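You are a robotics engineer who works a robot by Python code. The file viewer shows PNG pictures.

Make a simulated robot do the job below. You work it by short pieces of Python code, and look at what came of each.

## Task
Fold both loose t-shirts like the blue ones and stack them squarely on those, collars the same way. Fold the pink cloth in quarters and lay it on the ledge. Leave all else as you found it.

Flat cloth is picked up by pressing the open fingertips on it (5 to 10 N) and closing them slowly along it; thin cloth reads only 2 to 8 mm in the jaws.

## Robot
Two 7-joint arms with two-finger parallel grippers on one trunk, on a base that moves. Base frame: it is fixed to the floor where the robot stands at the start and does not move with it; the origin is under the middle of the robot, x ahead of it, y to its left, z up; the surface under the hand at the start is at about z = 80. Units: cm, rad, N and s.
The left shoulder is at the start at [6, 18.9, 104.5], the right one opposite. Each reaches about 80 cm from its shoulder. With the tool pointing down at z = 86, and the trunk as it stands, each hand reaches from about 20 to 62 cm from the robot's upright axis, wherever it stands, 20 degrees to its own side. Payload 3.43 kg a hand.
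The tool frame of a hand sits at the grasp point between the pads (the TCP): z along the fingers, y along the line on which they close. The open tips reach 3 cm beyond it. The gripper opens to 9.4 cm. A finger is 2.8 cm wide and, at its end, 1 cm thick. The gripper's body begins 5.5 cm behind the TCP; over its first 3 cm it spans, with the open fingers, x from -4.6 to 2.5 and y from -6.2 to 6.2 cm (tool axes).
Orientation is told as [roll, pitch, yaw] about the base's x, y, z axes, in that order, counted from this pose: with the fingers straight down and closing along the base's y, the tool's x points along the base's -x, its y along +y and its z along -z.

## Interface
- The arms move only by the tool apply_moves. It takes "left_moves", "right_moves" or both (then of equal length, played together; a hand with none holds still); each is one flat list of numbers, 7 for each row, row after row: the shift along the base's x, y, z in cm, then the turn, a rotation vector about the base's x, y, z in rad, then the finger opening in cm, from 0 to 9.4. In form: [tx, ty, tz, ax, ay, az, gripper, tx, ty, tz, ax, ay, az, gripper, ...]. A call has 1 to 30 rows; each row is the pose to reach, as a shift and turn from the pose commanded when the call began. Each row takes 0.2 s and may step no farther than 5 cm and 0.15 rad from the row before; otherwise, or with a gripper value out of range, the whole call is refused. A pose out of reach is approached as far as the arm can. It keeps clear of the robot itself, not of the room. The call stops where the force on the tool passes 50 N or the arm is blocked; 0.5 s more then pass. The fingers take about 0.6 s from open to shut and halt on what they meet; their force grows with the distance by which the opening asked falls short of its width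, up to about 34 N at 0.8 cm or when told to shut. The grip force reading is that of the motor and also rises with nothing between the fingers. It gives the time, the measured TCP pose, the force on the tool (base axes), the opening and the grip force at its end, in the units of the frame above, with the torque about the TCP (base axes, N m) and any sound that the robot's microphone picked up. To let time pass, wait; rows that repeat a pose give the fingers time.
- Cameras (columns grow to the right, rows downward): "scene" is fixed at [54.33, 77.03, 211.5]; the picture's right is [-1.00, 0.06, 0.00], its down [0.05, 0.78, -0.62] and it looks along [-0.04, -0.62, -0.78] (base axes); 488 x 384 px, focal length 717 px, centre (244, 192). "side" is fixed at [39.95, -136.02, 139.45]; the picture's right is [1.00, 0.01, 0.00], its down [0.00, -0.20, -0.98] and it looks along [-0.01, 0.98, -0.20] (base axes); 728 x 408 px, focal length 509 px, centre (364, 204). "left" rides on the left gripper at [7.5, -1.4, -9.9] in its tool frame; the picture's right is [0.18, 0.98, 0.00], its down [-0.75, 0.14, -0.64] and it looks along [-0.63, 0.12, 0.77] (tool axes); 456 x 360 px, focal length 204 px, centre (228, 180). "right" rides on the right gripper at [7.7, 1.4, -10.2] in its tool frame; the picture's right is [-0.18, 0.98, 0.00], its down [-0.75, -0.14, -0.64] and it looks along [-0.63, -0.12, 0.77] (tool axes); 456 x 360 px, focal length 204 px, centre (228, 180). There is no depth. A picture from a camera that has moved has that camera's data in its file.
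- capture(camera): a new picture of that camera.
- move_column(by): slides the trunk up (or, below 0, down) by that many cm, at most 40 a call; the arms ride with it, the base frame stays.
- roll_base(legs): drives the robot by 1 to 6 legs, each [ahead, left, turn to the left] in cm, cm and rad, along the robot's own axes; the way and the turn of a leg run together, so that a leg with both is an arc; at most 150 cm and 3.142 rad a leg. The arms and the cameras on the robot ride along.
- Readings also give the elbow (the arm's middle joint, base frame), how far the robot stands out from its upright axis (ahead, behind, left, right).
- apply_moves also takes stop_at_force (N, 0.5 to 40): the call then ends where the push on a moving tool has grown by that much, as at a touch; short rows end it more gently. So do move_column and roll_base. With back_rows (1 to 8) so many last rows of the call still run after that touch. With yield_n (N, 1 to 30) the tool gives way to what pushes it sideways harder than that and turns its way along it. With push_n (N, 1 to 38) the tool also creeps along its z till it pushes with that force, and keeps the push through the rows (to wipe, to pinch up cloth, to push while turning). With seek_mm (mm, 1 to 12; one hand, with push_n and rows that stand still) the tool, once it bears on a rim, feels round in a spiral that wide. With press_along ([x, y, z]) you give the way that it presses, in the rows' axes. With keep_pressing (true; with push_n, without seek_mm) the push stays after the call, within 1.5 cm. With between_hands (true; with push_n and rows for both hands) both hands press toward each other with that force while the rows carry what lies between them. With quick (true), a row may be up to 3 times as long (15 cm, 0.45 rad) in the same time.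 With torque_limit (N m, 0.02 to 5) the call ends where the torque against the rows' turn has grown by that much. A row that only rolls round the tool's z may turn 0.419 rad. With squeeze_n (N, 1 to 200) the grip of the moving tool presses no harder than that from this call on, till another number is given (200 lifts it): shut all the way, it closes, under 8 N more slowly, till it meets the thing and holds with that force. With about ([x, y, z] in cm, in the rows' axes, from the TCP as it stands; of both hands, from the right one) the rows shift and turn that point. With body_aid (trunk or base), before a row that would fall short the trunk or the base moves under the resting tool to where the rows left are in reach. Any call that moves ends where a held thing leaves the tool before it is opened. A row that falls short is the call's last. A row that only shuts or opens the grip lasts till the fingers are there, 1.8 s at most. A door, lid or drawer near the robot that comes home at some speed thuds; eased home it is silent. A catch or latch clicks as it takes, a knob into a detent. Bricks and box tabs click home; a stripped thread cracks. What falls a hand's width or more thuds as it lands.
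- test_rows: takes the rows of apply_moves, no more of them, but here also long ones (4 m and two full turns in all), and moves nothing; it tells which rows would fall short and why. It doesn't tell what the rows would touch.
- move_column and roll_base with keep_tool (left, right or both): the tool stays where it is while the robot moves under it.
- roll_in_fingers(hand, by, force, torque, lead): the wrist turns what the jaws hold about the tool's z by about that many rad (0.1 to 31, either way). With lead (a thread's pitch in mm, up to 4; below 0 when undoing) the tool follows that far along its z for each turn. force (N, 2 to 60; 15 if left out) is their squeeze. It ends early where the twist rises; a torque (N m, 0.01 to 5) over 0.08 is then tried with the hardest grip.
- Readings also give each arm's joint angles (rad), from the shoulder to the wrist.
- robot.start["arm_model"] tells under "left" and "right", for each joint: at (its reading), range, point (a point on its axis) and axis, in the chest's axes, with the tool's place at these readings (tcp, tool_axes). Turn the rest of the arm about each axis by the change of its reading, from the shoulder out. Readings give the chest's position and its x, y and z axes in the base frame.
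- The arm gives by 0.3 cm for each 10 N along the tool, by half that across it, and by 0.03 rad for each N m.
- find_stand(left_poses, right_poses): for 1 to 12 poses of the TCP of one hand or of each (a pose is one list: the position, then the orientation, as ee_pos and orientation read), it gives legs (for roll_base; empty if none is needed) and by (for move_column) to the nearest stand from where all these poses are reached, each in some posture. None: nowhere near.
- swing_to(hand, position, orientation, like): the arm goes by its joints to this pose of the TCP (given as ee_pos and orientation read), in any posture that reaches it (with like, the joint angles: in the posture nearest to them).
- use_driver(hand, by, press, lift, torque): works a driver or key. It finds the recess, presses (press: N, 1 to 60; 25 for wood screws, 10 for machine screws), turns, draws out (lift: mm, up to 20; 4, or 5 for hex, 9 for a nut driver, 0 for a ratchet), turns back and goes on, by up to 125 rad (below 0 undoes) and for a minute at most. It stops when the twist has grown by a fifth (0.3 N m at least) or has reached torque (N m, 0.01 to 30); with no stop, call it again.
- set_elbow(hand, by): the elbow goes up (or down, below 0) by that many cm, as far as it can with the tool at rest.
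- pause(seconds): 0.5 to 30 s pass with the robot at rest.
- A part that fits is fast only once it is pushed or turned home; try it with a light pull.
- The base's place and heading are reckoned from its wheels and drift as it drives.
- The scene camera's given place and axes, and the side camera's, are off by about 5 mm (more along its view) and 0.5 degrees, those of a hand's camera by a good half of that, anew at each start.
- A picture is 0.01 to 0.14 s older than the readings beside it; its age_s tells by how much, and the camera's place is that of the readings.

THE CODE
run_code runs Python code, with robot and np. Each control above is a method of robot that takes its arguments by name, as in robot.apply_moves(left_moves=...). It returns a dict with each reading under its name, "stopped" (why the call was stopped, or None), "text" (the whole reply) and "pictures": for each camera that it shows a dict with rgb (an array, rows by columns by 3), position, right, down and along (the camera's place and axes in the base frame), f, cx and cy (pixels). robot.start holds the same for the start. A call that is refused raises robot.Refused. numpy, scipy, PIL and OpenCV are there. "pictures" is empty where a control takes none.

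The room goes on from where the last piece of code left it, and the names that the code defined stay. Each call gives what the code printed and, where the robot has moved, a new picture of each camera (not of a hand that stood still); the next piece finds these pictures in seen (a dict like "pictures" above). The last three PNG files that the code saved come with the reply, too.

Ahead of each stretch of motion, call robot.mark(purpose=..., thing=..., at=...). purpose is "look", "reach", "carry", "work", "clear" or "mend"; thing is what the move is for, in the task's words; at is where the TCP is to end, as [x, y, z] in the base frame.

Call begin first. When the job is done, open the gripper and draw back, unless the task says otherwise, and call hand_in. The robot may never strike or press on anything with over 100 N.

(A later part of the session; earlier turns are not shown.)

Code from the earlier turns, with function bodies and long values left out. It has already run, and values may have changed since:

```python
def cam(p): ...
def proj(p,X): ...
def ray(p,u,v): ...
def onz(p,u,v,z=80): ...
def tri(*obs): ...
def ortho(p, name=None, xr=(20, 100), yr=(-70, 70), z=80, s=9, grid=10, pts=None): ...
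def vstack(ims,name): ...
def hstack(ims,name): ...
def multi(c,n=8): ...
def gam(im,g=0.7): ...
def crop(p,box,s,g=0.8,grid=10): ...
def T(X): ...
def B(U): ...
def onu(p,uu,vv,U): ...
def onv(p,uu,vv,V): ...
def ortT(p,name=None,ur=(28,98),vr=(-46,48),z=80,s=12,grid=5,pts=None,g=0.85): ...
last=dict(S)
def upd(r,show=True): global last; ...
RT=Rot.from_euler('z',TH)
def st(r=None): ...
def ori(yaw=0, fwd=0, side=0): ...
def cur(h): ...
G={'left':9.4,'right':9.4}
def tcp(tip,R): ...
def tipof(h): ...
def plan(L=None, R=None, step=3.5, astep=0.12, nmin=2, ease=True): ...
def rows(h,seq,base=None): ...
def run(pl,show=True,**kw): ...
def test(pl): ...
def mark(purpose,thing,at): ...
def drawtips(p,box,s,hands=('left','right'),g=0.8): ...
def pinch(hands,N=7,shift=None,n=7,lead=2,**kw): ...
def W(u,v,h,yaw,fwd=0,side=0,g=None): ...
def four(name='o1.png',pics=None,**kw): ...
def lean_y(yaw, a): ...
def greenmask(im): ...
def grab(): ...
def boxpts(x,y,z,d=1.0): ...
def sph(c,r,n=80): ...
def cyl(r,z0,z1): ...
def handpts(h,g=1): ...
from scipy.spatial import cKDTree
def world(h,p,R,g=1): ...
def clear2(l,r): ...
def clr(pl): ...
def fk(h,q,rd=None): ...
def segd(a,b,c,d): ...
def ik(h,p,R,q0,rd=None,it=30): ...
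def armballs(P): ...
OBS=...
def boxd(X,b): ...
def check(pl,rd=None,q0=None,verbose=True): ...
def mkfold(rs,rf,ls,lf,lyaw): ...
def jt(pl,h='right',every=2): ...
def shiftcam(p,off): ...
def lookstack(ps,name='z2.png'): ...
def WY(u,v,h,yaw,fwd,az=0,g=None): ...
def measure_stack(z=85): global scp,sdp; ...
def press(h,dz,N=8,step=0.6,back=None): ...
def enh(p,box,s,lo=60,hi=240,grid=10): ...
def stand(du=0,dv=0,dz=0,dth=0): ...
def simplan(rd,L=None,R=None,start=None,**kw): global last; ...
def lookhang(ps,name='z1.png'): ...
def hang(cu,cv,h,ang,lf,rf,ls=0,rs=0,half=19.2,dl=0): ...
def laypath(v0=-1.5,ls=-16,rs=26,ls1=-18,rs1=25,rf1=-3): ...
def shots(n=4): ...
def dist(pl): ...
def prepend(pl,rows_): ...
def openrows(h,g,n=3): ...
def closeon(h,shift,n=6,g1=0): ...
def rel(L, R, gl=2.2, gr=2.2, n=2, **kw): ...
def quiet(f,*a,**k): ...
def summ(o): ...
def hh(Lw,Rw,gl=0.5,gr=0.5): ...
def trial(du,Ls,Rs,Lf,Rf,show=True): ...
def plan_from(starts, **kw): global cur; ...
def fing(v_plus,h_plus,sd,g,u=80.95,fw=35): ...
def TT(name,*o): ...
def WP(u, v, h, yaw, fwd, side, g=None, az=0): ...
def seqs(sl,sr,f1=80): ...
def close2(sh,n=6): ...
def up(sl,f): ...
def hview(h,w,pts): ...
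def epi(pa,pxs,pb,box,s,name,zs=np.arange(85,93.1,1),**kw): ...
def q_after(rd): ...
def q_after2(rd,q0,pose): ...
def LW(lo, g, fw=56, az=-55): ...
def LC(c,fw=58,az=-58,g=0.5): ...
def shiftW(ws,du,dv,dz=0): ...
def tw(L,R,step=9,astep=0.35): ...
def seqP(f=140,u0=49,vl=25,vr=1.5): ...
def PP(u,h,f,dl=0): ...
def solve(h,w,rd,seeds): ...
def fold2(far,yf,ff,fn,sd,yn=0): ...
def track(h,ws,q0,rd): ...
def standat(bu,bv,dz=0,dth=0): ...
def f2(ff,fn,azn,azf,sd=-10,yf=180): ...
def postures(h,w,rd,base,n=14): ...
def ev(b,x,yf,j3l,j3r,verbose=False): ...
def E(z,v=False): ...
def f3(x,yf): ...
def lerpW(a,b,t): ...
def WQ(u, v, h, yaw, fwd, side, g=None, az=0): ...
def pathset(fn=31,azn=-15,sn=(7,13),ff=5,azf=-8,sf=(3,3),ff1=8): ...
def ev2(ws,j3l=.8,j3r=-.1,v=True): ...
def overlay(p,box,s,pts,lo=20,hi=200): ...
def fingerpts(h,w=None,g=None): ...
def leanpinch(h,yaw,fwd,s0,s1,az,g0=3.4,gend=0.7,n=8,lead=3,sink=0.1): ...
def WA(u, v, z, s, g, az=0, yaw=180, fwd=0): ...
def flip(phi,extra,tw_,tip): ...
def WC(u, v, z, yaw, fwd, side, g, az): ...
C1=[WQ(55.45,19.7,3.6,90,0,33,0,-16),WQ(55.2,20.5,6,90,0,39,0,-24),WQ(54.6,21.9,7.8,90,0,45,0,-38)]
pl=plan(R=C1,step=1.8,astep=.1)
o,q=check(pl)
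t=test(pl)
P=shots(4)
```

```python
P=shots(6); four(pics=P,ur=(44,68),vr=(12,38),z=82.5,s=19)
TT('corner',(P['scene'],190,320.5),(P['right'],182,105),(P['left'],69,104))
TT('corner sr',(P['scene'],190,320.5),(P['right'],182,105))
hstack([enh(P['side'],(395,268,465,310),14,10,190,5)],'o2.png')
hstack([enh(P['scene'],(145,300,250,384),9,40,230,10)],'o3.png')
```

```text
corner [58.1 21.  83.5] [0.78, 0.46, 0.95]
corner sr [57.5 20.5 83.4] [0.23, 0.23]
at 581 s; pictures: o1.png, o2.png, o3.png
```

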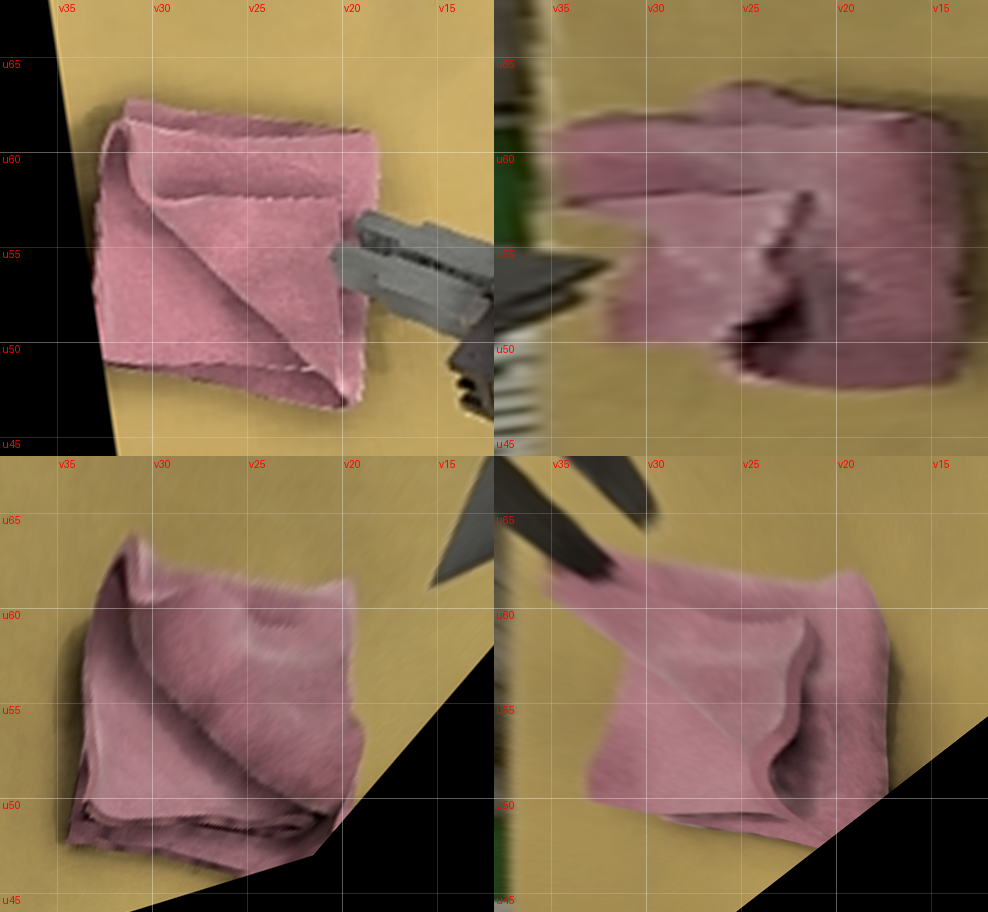

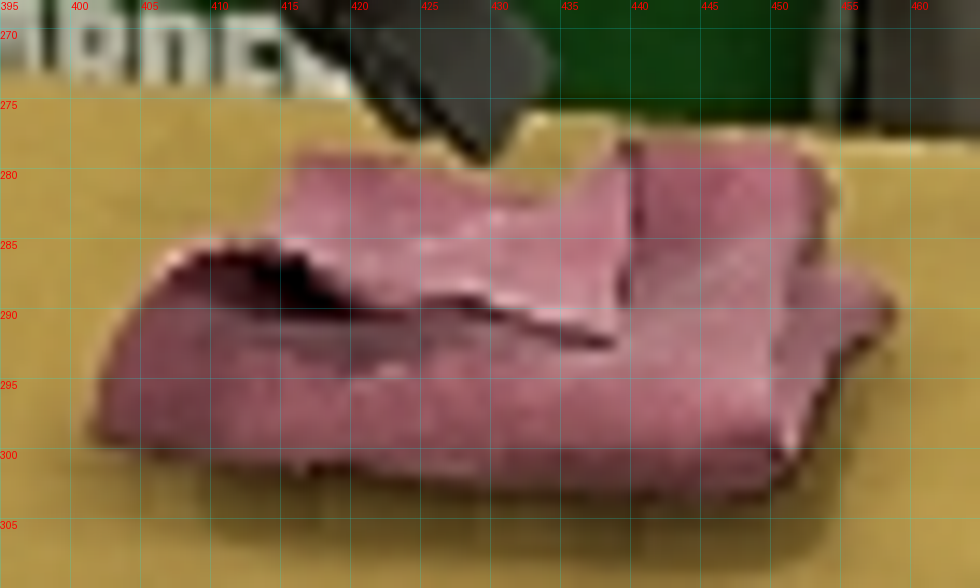

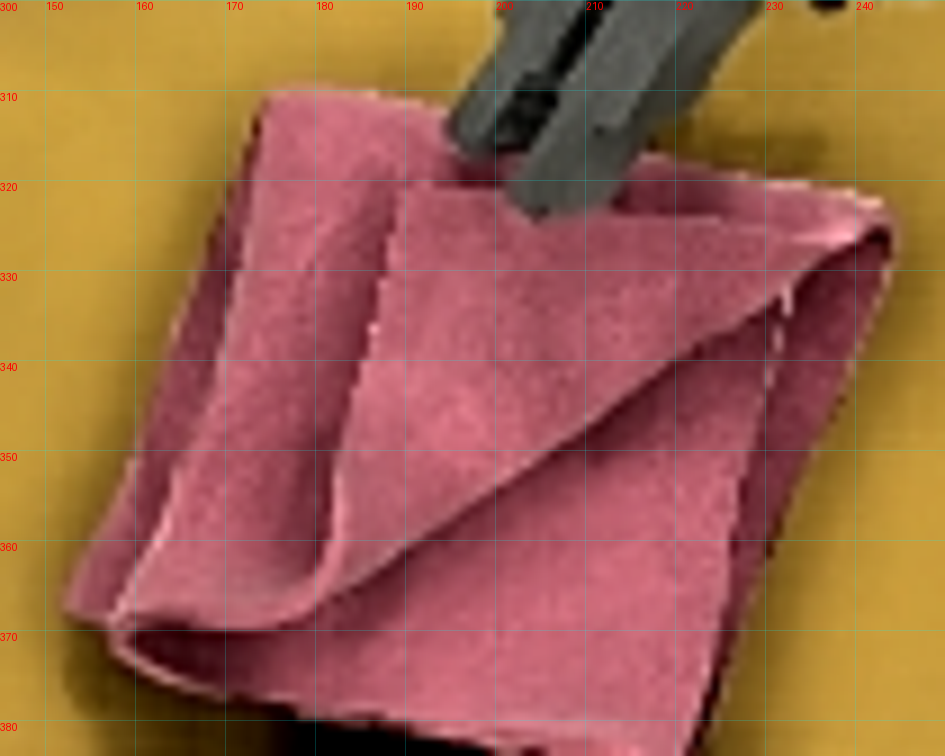

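```python
for px in [(187,335),(183,350),(180,362)]:
    print(px,[(T(onz(P['scene'],*px,z)).round(1).tolist(),proj(P['right'],onz(P['scene'],*px,z)).round(0).tolist(),proj(P['side'],onz(P['scene'],*px,z)).round(0).tolist()) for z in (83.5,84.5,85.5)])
S1=[WC(57.8,20.6,86.3,90,0,43,0.3,-34),WC(59.6,21.2,84.6,90,0,40,0,-30),WC(59.4,21.6,82.85,90,0,40,0,-30),WC(57.5,23,82.8,90,0,40,0,-33),WC(55.3,25,82.95,90,0,41,0,-38),WC(53.2,27,83.15,90,0,42,0,-42)]
pl=plan(R=S1,step=1.5,astep=.1); o,q=check(pl); jt(pl,'right',3); t=test(pl)
```

```text
(187, 335) [([57.3, 24.0, 83.5], [218.0, 113.0], [438.0, 286.0]), ([57.2, 24.5, 84.5], [224.0, 123.0], [437.0, 283.0]), ([57.0, 25.0, 85.5], [231.0, 134.0], [437.0, 279.0])]
(183, 350) [([57.5, 27.2, 83.5], [240.0, 120.0], [439.0, 283.0]), ([57.3, 27.7, 84.5], [246.0, 129.0], [439.0, 279.0]), ([57.1, 28.2, 85.5], [251.0, 138.0], [438.0, 276.0])]
(180, 362) [([57.5, 29.8, 83.5], [255.0, 124.0], [440.0, 280.0]), ([57.4, 30.2, 84.5], [259.0, 133.0], [439.0, 276.0]), ([57.2, 30.7, 85.5], [264.0, 141.0], [439.0, 273.0])]
{'arm-arm': (17.9, 12), 'hand-hand': (14.8, 12), 'ikerr': (0.0, 8), 'lowest': (2.5, 7), 'chest': (12.9, 0), 'ledge': (18.7, 5), 'rail': (15.9, 4), 'fence': (28.0, 5), 'brR': (13.6, 4), 'brL': (34.2, 12), 'stack': (26.9, 5)} of 13
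0 [-0.48  0.09  1.21  1.5   0.02 -0.44 -0.01] 0.0 [ 38.  -1. 129.]
3 [-0.34  0.23  1.12  1.42 -0.4  -0.37  0.22] 0.0 [ 41.  -1. 128.]
6 [-0.36  0.37  1.09  1.32 -0.45 -0.35  0.25] 0.0 [ 42.   0. 125.]
9 [-0.52  0.3   1.2   1.24  0.08 -0.32 -0.05] 0.0 [ 39.   2. 125.]
12 [-0.65  0.35  1.13  1.27  0.49 -0.37 -0.27] 0.0 [ 37.   4. 125.]
13 rows: every row is in reach
at 581 s; pictures: scene, side
```

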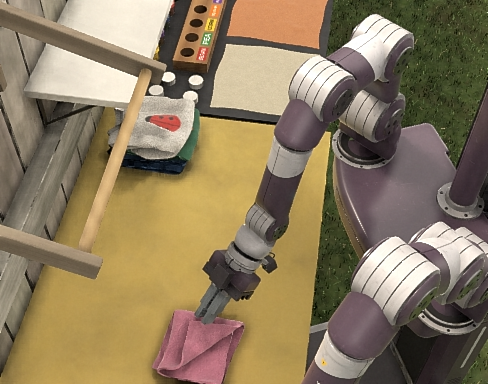

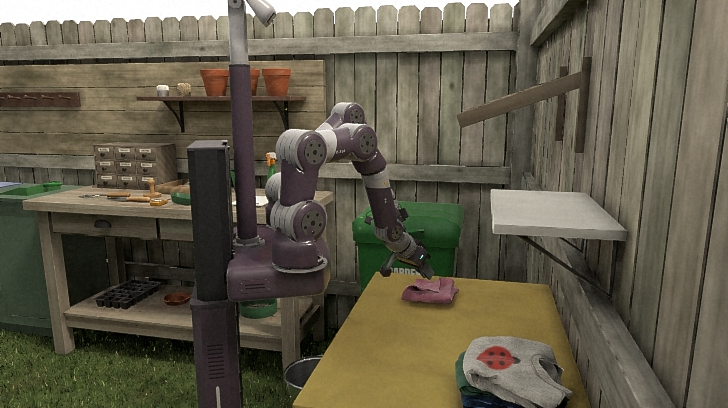

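```python
S1=[WC(57.8,20.6,86.3,90,0,43,0.3,-34),WC(59.6,21.2,84.4,90,0,40,0,-30),WC(59.3,21.6,82.65,90,0,40,0,-30),WC(57.5,22.8,82.6,90,0,40,0,-33),WC(55.3,24.8,82.75,90,0,41,0,-38),WC(53.4,26.6,83.0,90,0,42,0,-42)]
pl=plan(R=S1,step=1.3,astep=.1); t=test(pl)
if 'every row is in reach' in t['text']:
    mark('mend','pink cloth',S1[-1][0]); run(pl); print(np.round(last['right_joint angles'],2))
    P=shots(4); hstack([enh(P['right'],(110,20,370,200),3.6,0,200,20)],'o1.png')
    hstack([enh(P['scene'],(140,270,260,384),4.5,20,240,10),enh(P['left'],(0,0,170,160),3.3,10,190,10)],'o2.png')
```

```text
14 rows: every row is in reach
t 584.6 stopped: None
  l T [43.99 44.55 92.58] dir [ 0.5  -0.15 -0.85] y [-0.    0.98 -0.17] F [-0.48 -0.61 -0.3 ] gap 0.0 23.1 elb [ 25.38  36.9  134.  ]
  r T [52.5  25.68 85.82] dir [ 0.45  0.49 -0.74] y [-0.74  0.67 -0.  ] F [-0.08  0.39  0.1 ] gap 0.0 19.1 elb [ 37.28   3.96 125.2 ]
[-0.65  0.37  1.1   1.31  0.46 -0.39 -0.24]
at 585 s; pictures: scene, right, side, o1.png, o2.png
```

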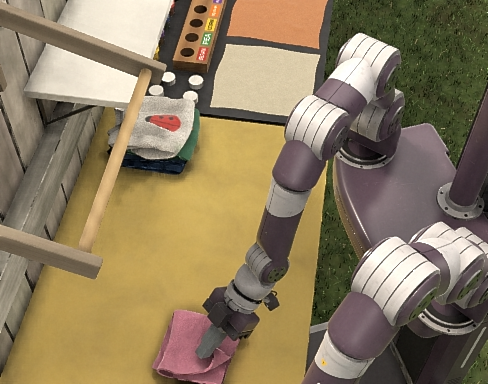

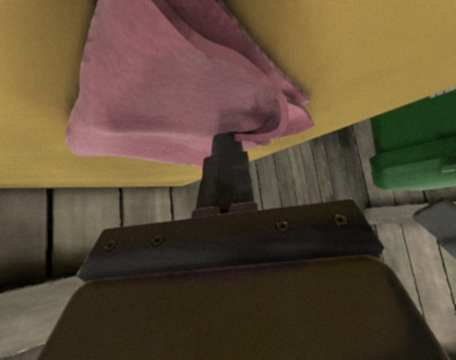

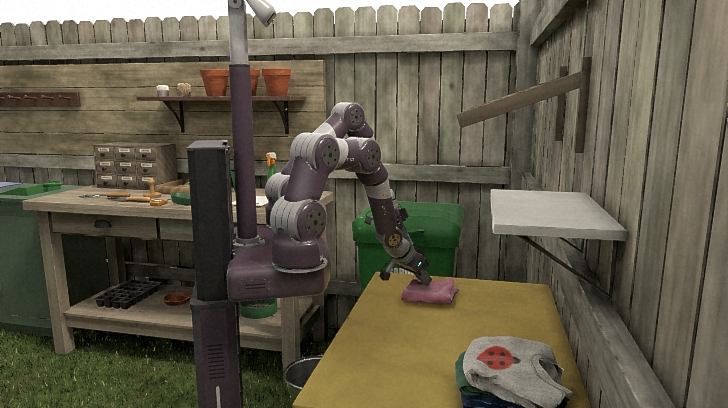

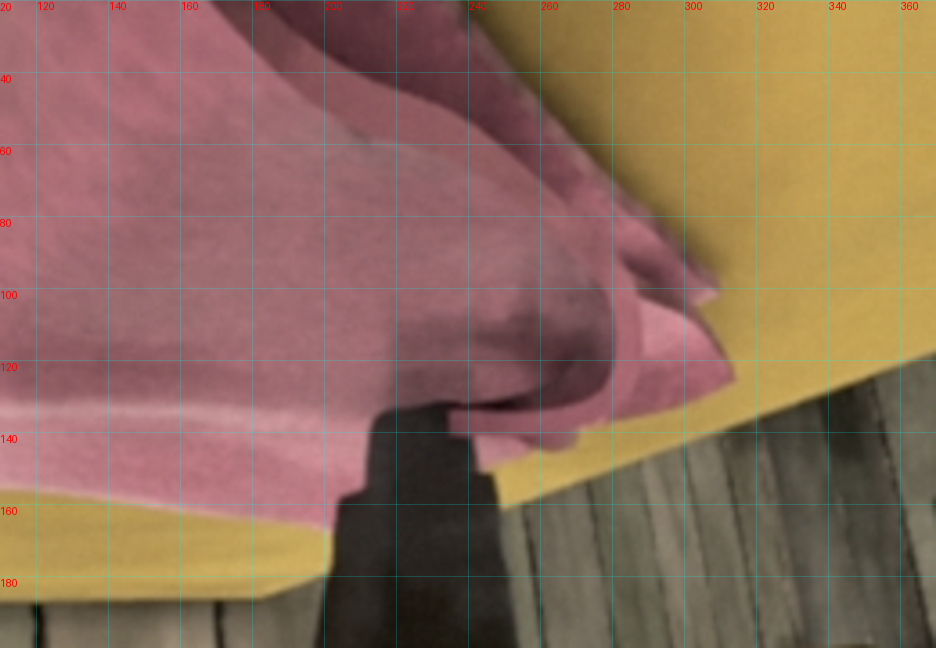

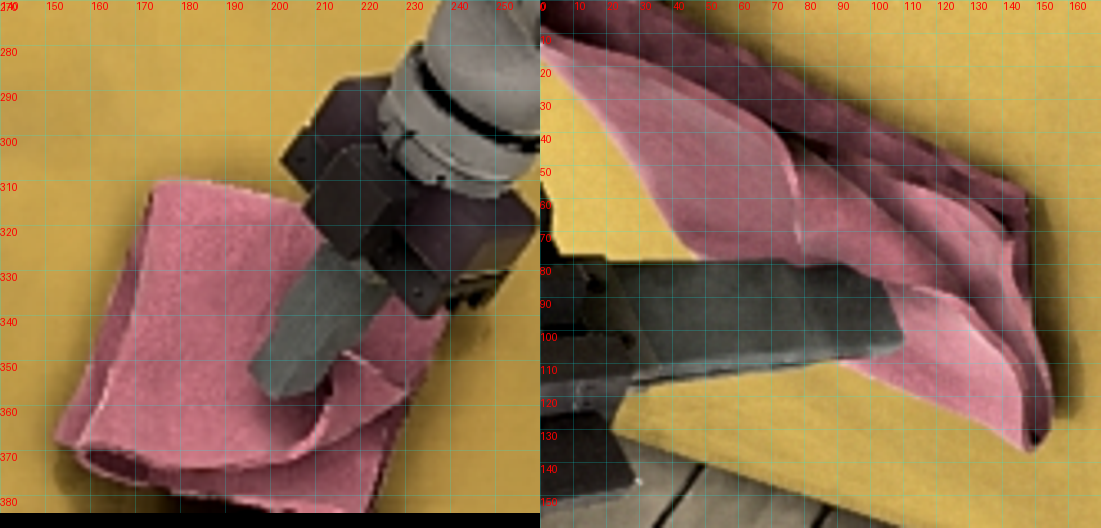

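```python
S2=[WC(51.6,28.4,83.15,90,0,42,0,-45),WC(49.9,30.2,83.4,90,0,42,0,-47),WC(48.4,31.6,84.1,90,0,42,0,-48),WC(47.6,32,86.5,90,0,42,0,-48)]
pl=plan(R=S2,step=1.2,astep=.1); o,q=check(pl); print(q['right'].round(2)); t=test(pl)
if 'every row is in reach' in t['text'] and min(o['hand-hand'])>3 and min(o['arm-arm'])>3.5:
    mark('mend','pink cloth',S2[-1][0]); run(pl); print(np.round(last['right_joint angles'],2))
    P=shots(4); hstack([enh(P['right'],(20,0,340,200),3,0,200,20)],'o1.png')
    hstack([enh(P['scene'],(140,270,260,384),4.5,20,240,10),enh(P['left'],(0,0,170,160),3.3,10,190,10)],'o2.png')
```

```text
{'arm-arm': (11.2, 9), 'hand-hand': (7.3, 9), 'ikerr': (0.0, 8), 'lowest': (2.7, 0), 'chest': (10.8, 8), 'ledge': (28.4, 0), 'rail': (21.7, 0), 'fence': (35.4, 0), 'brR': (19.6, 0), 'brL': (33.3, 9), 'stack': (37.1, 0)} of 10
[-0.88  0.5   0.76  1.44  1.11 -0.43 -0.6 ]
10 rows: every row is in reach
t 587.0 stopped: None
  l T [43.99 44.55 92.58] dir [ 0.5  -0.15 -0.85] y [-0.    0.98 -0.17] F [-0.56 -0.73 -0.4 ] gap 0.0 23.4 elb [ 25.38  36.9  134.  ]
  r T [46.69 31.15 89.47] dir [ 0.5   0.45 -0.74] y [-0.67  0.74  0.01] F [-0.2   0.47 -0.1 ] gap 0.0 19.1 elb [ 32.94   7.54 127.8 ]
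[-0.88  0.49  0.76  1.45  1.08 -0.43 -0.58]
at 587 s; pictures: scene, right, side, o1.png, o2.png
```

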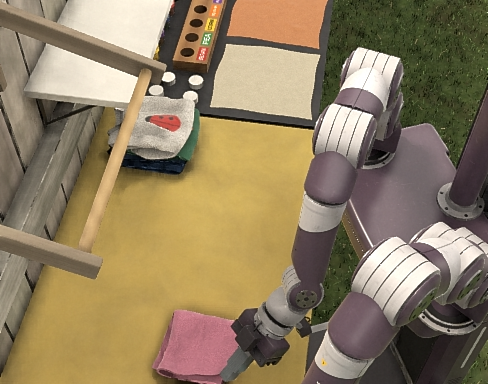

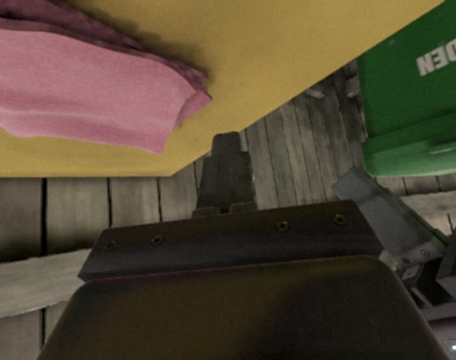

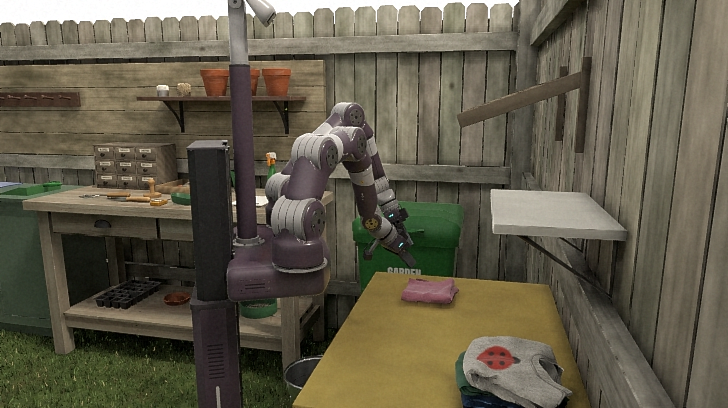

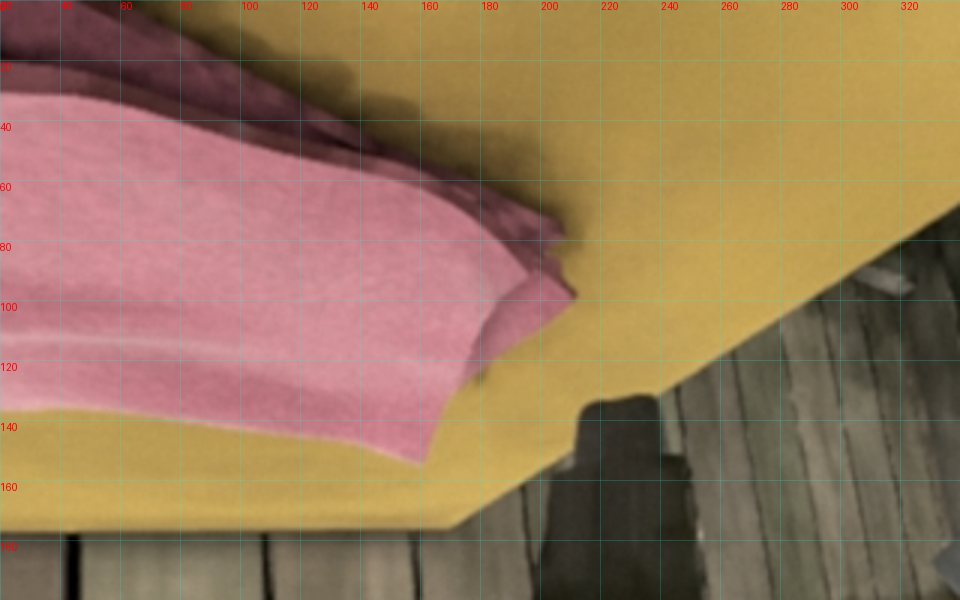

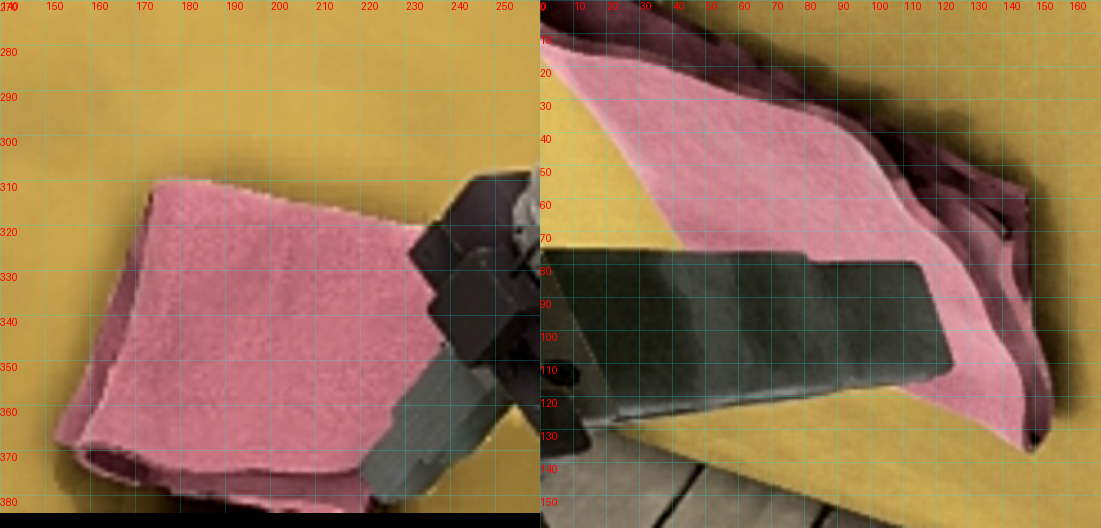

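```python
four(pics=P,ur=(42,68),vr=(12,38),z=82,s=17)
wp=WQ(54.3,23.4,7,0,5,0,7,-7)
qp,e=ik('right',wp[0],wp[1],[-.5,.6,.4,1.6,-.1,.5,1.1],it=100); print(qp.round(2),e)
qn=np.array(last['right_joint angles']); path=[]
for t in np.linspace(0,1,12):
    Pp,_,Rr=fk('right',qn+(qp-qn)*t); path.append((Pp[7],Rr,1.0))
print(np.array([p[0]+3*p[1].apply([0,0,-1]) for p in path]).round(1)); print('lowest',[float(round(world('right',*p)[:,2].min()-80,1)) for p in path])
HL=world('left',*cur('left'),0.5); print('left',[float(round(cKDTree(HL).query(world('right',*p))[0].min(),1)) for p in path])
rd2=stand(0,0,29)
for w in (WQ(79.5,-15,48,0,8,0,2),WQ(79.5,-21,40.3,0,5,0,2),WQ(79.5,-21,40.3,0,10,0,2),WQ(58,-17,48,0,8,0,2)):
    q,e=ik('right',w[0],w[1],[.5,.9,.2,1.5,0,.6,0],rd2,it=100); print(q.round(2),round(e,2),fk('right',q,rd2)[0][3].round(0))
print(last['trunk travel left (down, up)'])
```

```text
[-0.55  0.74  0.31  1.39 -0.13  0.67  1.22] 0.006240180756677829
[[48.1 32.4 87.3]
 [47.6 33.8 87.2]
 [47.2 34.6 87.1]
 [46.9 35.  87. ]
 [46.8 34.9 86.8]
 [46.9 34.4 86.6]
 [47.4 33.4 86.5]
 [48.1 32.  86.3]
 [49.2 30.3 86.3]
 [50.6 28.2 86.3]
 [52.3 25.9 86.6]
 [54.3 23.4 87.1]]
lowest [6.3, 6.1, 6.0, 5.8, 5.7, 5.6, 5.6, 5.6, 5.7, 6.0, 6.4, 7.0]
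left [7.4, 6.4, 5.9, 5.6, 5.8, 6.3, 7.2, 8.2, 9.2, 10.5, 12.2, 12.6]
[0.44 0.74 0.01 1.36 0.   0.89 0.01] 0.0 [ 51. -15. 162.]
[ 0.56  0.89  0.04  1.3   0.02  0.82 -0.12] 0.0 [ 54. -18. 158.]
[ 0.56  0.82  0.09  1.4   0.04  0.66 -0.14] 0.0 [ 53. -18. 159.]
[ 0.51  0.07  0.23  2.22  0.02  0.49 -0.08] 0.0 [ 36. -16. 171.]
[-69.4, 29.6]
at 587 s; pictures: o1.png
```

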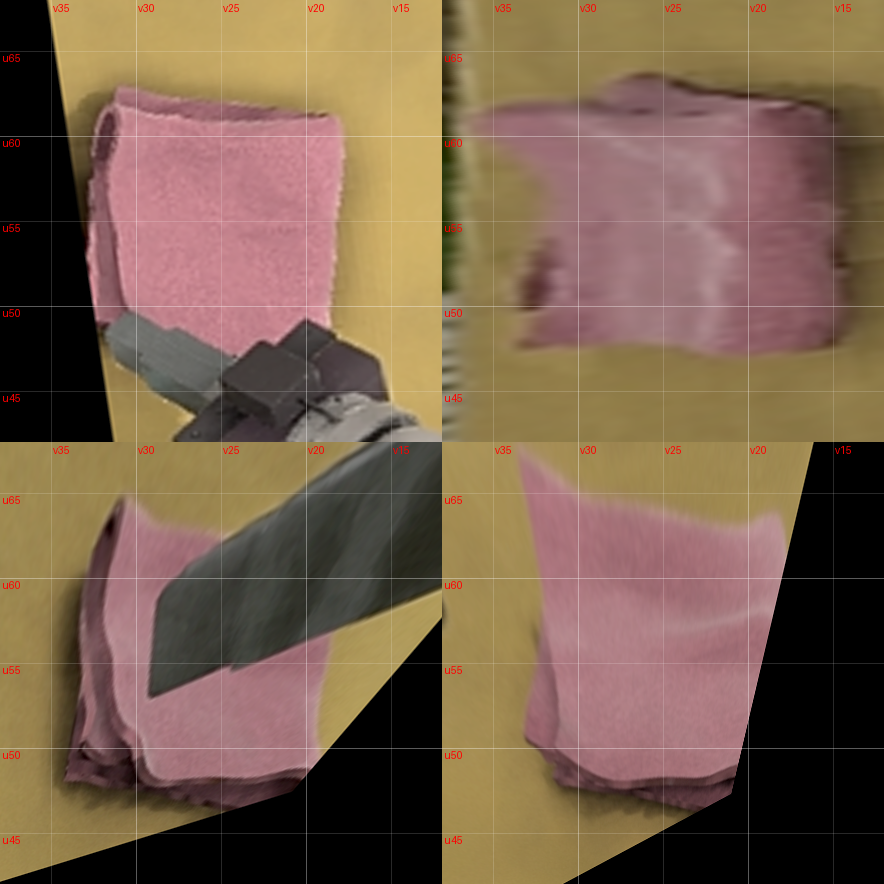

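```python
wp=WQ(54.2,23.6,7,0,7,0,0,-7)
qp,e=ik('right',wp[0],wp[1],[-.5,.6,.4,1.6,-.1,.5,1.1],it=100)
mark('reach','pink cloth',[54,23.6,85])
r=upd(robot.swing_to(hand='right',position=[float(x) for x in B(wp[0])],orientation=[float(x) for x in (RT*wp[1]).as_euler('xyz')],like=[float(x) for x in qp]))
print(np.round(last['right_joint angles'],2))
seq=[WQ(54.2,23.6,6.3,0,7,0,3.5,-7),WQ(54.2,23.6,5.3,0,7,0,7,-7),WQ(54.2,23.6,4.4,0,7,0,7,-7),WQ(54.2,23.6,3.8,0,7,0,7,-7)]
pl={'right':seq}; o,q=check(pl); t=test(pl)
if 'every row is in reach' in t['text']:
    run(pl,squeeze_n=200)
P=shots(4); four(pics=P,ur=(42,68),vr=(12,38),z=82.2,s=17); print(fingerpts('right').round(1))
hstack([enh(P['right'],(70,20,390,220),3,0,200,20)],'o2.png')
```

```text
t 589.2 stopped: None
  l T [43.98 44.56 92.58] dir [ 0.5  -0.15 -0.85] y [-0.    0.98 -0.17] F [-0.15 -0.75 -0.7 ] gap 0.0 23.1 elb [ 25.38  36.9  134.  ]
  r T [53.87 23.64 90.06] dir [ 0.12 -0.01 -0.99] y [0.12 0.99 0.  ] F [-0.44  0.62 -0.2 ] gap 0.0 19.0 elb [ 40.71   6.63 129.  ]
[-0.58  0.7   0.37  1.37 -0.18  0.65  1.29]
{'arm-arm': (15.1, 3), 'hand-hand': (12.2, 0), 'ikerr': (0.0, 1), 'lowest': (3.7, 3), 'chest': (22.3, 0), 'ledge': (25.7, 3), 'rail': (16.2, 0), 'fence': (32.4, 0), 'brR': (14.8, 0), 'brL': (23.5, 0), 'stack': (37.5, 1)} of 4
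4 rows: every row is in reach
t 590.5 stopped: None
  l T [44.   44.55 92.58] dir [ 0.5  -0.15 -0.85] y [-0.    0.98 -0.17] F [ 0.07 -0.8  -0.8 ] gap 0.0 23.1 elb [ 25.38  36.9  134.  ]
  r T [53.78 23.68 86.91] dir [ 0.12 -0.02 -0.99] y [ 0.12  0.99 -0.  ] F [-0.31  0.04 -0.1 ] gap 6.94 0.1 elb [ 41.24   7.57 126.91]
[[54.7 20.1 84.1]
 [52.7 20.3 83.8]
 [54.6 19.1 84.1]
 [52.6 19.3 83.8]
 [55.6 27.  84. ]
 [53.6 27.2 83.8]
 [55.7 27.9 84. ]
 [53.7 28.2 83.8]]
at 590 s; pictures: scene, right, side, o1.png, o2.png
```

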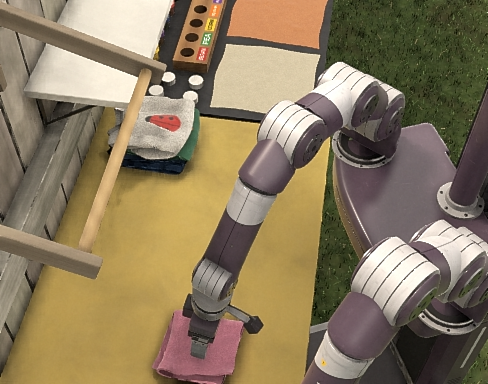

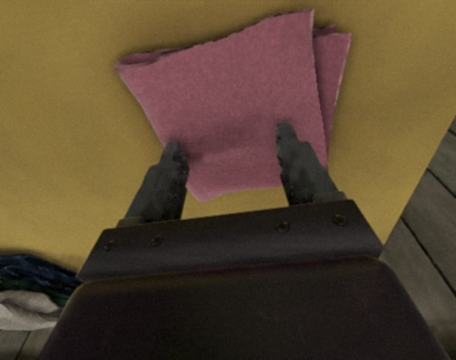

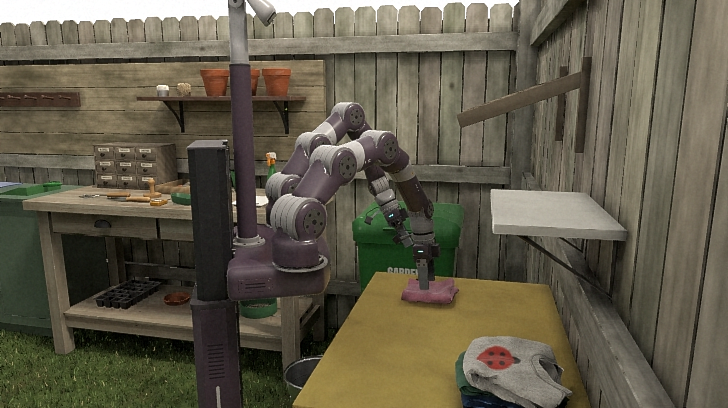

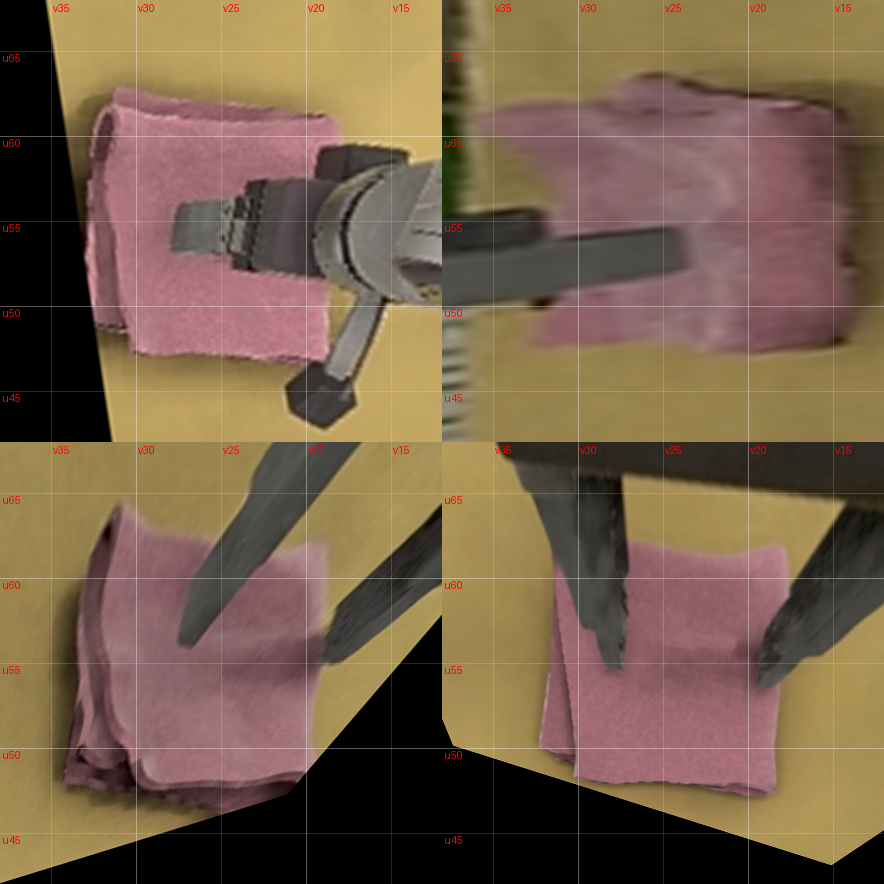

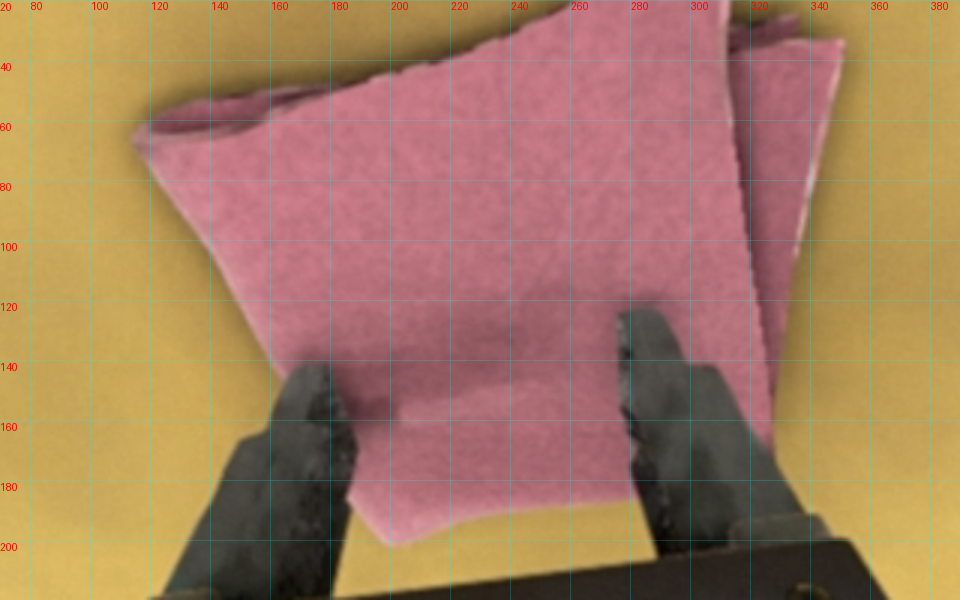

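```python
pl={'right':[WQ(54.5,24.0,2.9,0,7,0,7,-7),WQ(54.6,24.1,2.2,0,7,0,7,-7),WQ(54.6,24.1,1.75,0,7,0,7,-7)]}
mark('work','pink cloth',pl['right'][-1][0]); run(pl)
r=pinch(['right'],N=7,n=9,lead=2,press_along=[0,0,-1]); print(tipof('right'))
P=shots(4); hstack([enh(P['right'],(70,0,390,220),3,0,200,20)],'o1.png')
hstack([enh(P['scene'],(140,270,260,384),4.5,20,240,10),enh(P['left'],(0,0,170,160),3.3,10,190,10)],'o2.png')
```

```text
t 591.5 stopped: None
  l T [43.98 44.54 92.59] dir [ 0.5  -0.15 -0.85] y [-0.    0.98 -0.17] F [-0.09 -0.53 -0.8 ] gap 0.0 23.5 elb [ 25.38  36.9  134.  ]
  r T [54.27 24.16 84.85] dir [ 0.12 -0.02 -0.99] y [ 0.12  0.99 -0.  ] F [0.1  0.02 1.7 ] gap 6.94 0.0 elb [ 41.8    8.29 125.1 ]
t 595.4 stopped: None
  l T [43.97 44.54 92.58] dir [ 0.5  -0.15 -0.85] y [-0.    0.98 -0.17] F [ 0.05 -0.71 -0.8 ] gap 0.0 23.2 elb [ 25.46  36.9  134.  ]
  r T [54.27 24.16 84.45] dir [ 0.12 -0.01 -0.99] y [0.12 0.99 0.  ] F [-0.68  0.78  7.5 ] gap 1.52 32.8 elb [ 42.     8.34 124.8 ]
[54.62 24.14 81.47]
at 597 s; pictures: scene, right, side, o1.png, o2.png
```

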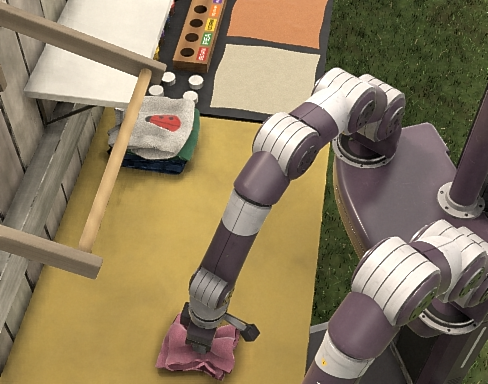

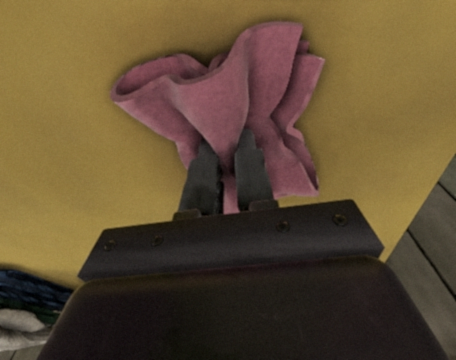

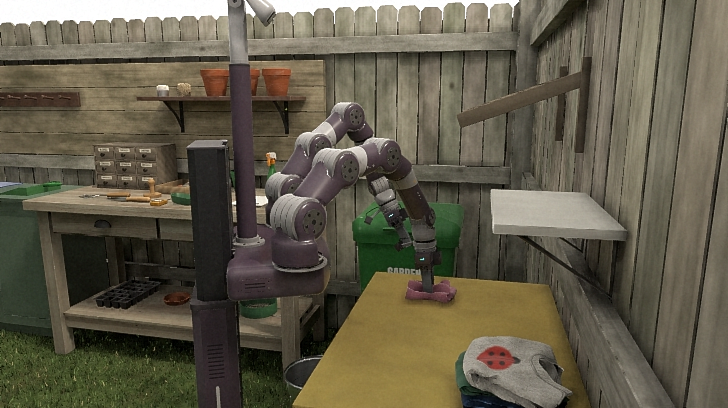

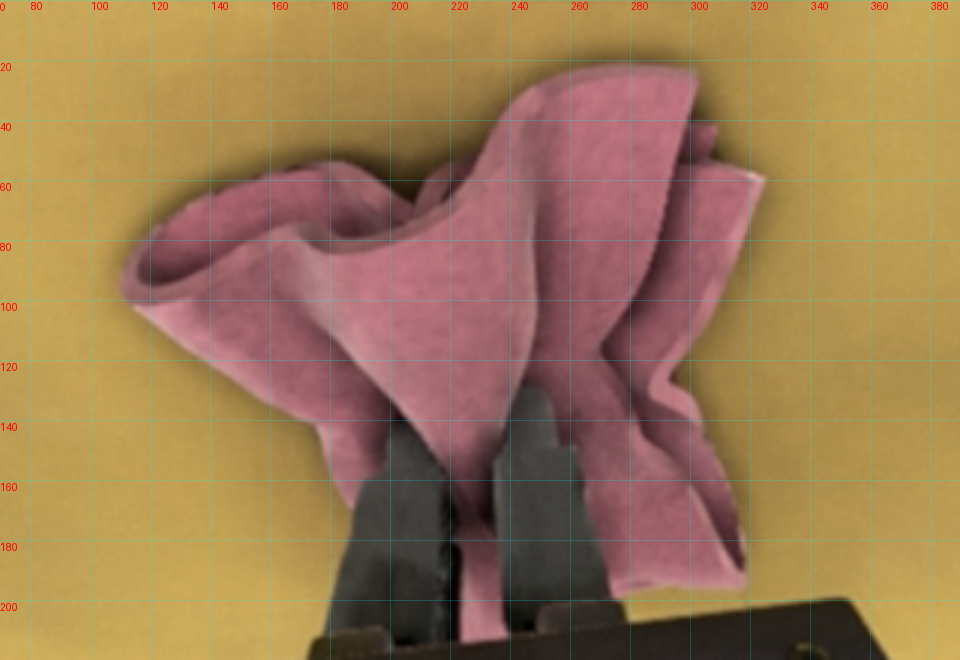

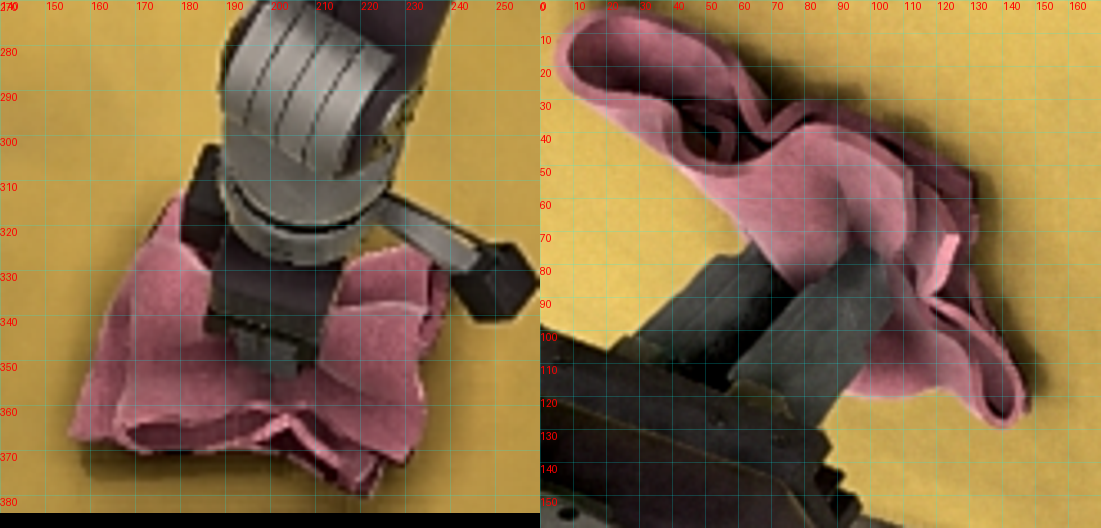

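```python
Cc=[WQ(54.5,24.0,4,0,7,0,0,-7),WQ(54.2,22.5,9,0,7,0,0,-7)]
pl=plan(R=Cc,step=2.0); o,q=check(pl); t=test(pl)
if 'every row is in reach' in t['text']:
    mark('carry','pink cloth',[80,-21,123.5]); run(pl)
    P=shots(4); hstack([enh(P['right'],(70,0,390,220),3,0,200,20)],'o1.png')
    hstack([enh(P['side'],(390,255,470,315),7,10,200,10),enh(P['left'],(0,30,170,190),3.3,10,190,10)],'o2.png')
```

```text
{'arm-arm': (14.7, 0), 'hand-hand': (12.1, 1), 'ikerr': (0.0, 4), 'lowest': (2.3, 0), 'chest': (21.8, 4), 'ledge': (25.3, 0), 'rail': (15.5, 4), 'fence': (32.0, 0), 'brR': (14.3, 4), 'brL': (22.5, 4), 'stack': (37.2, 4)} of 5
5 rows: every row is in reach
t 603.0 stopped: None
  l T [43.99 44.55 92.59] dir [ 0.5  -0.15 -0.85] y [-0.    0.98 -0.17] F [-0.07 -0.63 -0.6 ] gap 0.0 23.1 elb [ 25.36  36.91 134.01]
  r T [53.84 22.51 91.84] dir [ 0.12 -0.02 -0.99] y [ 0.13  0.99 -0.  ] F [-0.45  0.21 -0.1 ] gap 1.48 31.8 elb [ 40.44   5.54 130.5 ]
at 603 s; pictures: scene, right, side, o1.png, o2.png
```

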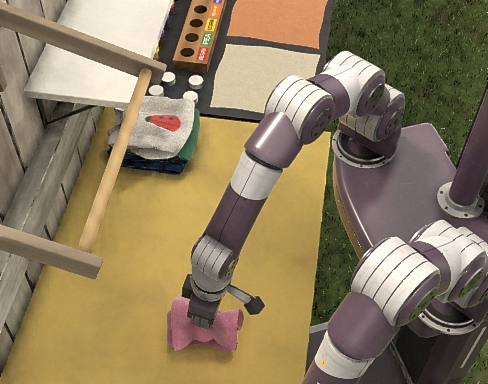

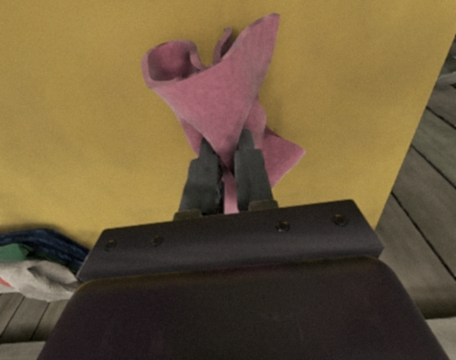

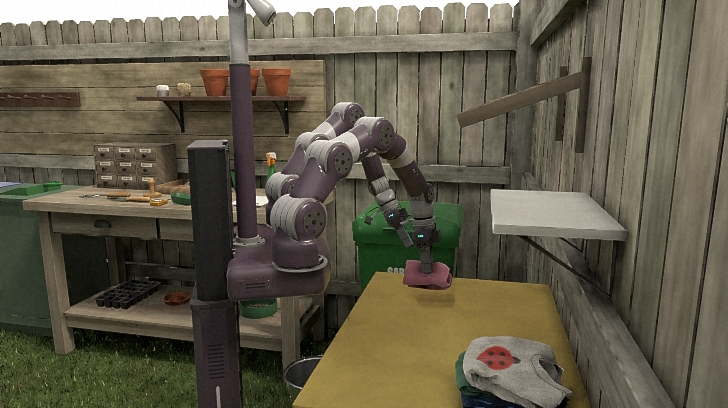

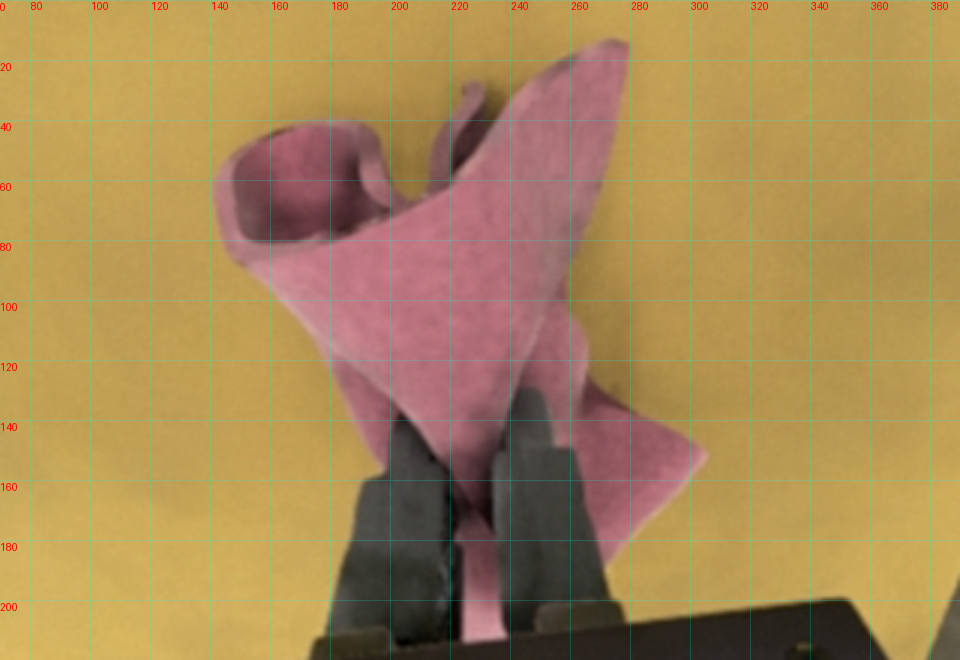

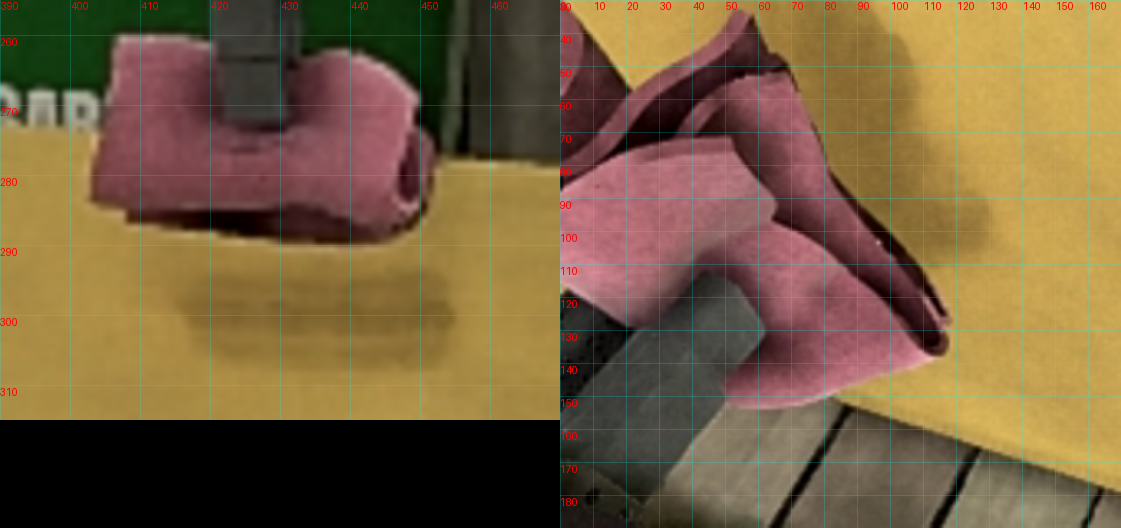

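```python
print([T(onz(P['scene'],x,y,119)).round(1) for x,y in [(30,95),(140,100),(80,0),(165,0)]])
Cc=[WQ(54,14,13,0,8,0,0,-6),WQ(56,0,17.5,0,9,0,0,-3),WQ(59,-14,20,0,10,0,0,0)]
pl=plan(R=Cc,step=3.8); o,q=check(pl); print(q['right'].round(2)); t=test(pl)
if 'every row is in reach' in t['text'] and min(o['ledge'])>4 and min(o['brR'])>3:
    run(pl)
    oo,_=check({'right':[(cur('right')[0]+[0,0,29],cur('right')[1],1.5)],'left':[(cur('left')[0]+[0,0,29],cur('left')[1],0)]},stand(0,0,29))
    if min(min(oo[k]) for k in OBS)>3:
        upd(robot.move_column(by=28.5)); print(tipof('right'),last['trunk travel left (down, up)'],np.round(last['right_joint angles'],2))
    P=shots(4); hstack([enh(P['right'],(0,0,456,360),2,0,220,40)],'o1.png')
    hstack([enh(P['side'],(400,130,640,260),4,10,220,20)],'o2.png')
```

```text
[array([ 90. ,  -2.2, 119. ]), array([ 69.5,  -4. , 119. ]), array([ 89.1, -31.4, 119. ]), array([ 71.4, -34. , 119. ])]
{'arm-arm': (18.1, 0), 'hand-hand': (15.1, 0), 'ikerr': (0.0, 7), 'lowest': (9.6, 0), 'chest': (12.3, 11), 'ledge': (9.0, 11), 'rail': (12.3, 6), 'fence': (28.3, 11), 'brR': (9.9, 6), 'brL': (23.0, 0), 'stack': (9.9, 11)} of 12
[ 0.4  -0.06  0.41  2.1  -0.01  0.52  0.06]
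12 rows: every row is in reach
t 606.2 stopped: None
  l T [44.04 44.5  92.56] dir [ 0.5  -0.15 -0.85] y [-0.    0.98 -0.17] F [-0.29 -0.57 -0.3 ] gap 0.0 23.3 elb [ 25.46  36.92 134.  ]
  r T [ 58.55 -14.02 103.07] dir [ 0.18 -0.   -0.98] y [ 0.01  1.   -0.  ] F [-0.26  0.25 -0.3 ] gap 1.48 30.8 elb [ 34.81 -15.09 141.93]
{'arm-arm': (26.8, 0), 'hand-hand': (51.7, 0), 'ikerr': (0.0, 0), 'lowest': (38.1, 0), 'chest': (12.4, 0), 'ledge': (14.1, 0), 'rail': (12.5, 0), 'fence': (28.3, 0), 'brR': (11.6, 0), 'brL': (16.5, 0), 'stack': (37.7, 0)} of 1
t 610.5 stopped: None
  l T [ 44.09  44.54 121.09] dir [ 0.5  -0.15 -0.85] y [-0.    0.98 -0.17] F [-0.35 -0.28 -0.5 ] gap 0.0 23.6 elb [ 25.35  36.91 162.4 ]
  r T [ 58.54 -14.03 131.53] dir [ 0.17 -0.   -0.98] y [ 0.  1. -0.] F [-0.47  0.31 -0.5 ] gap 1.48 31.7 elb [ 34.79 -15.08 170.41]
[ 59.06 -14.04 128.58] [-97.9, 1.1] [ 0.4  -0.06  0.4   2.11 -0.02  0.52  0.06]
at 611 s; pictures: scene, right, left, side, o1.png, o2.png
```

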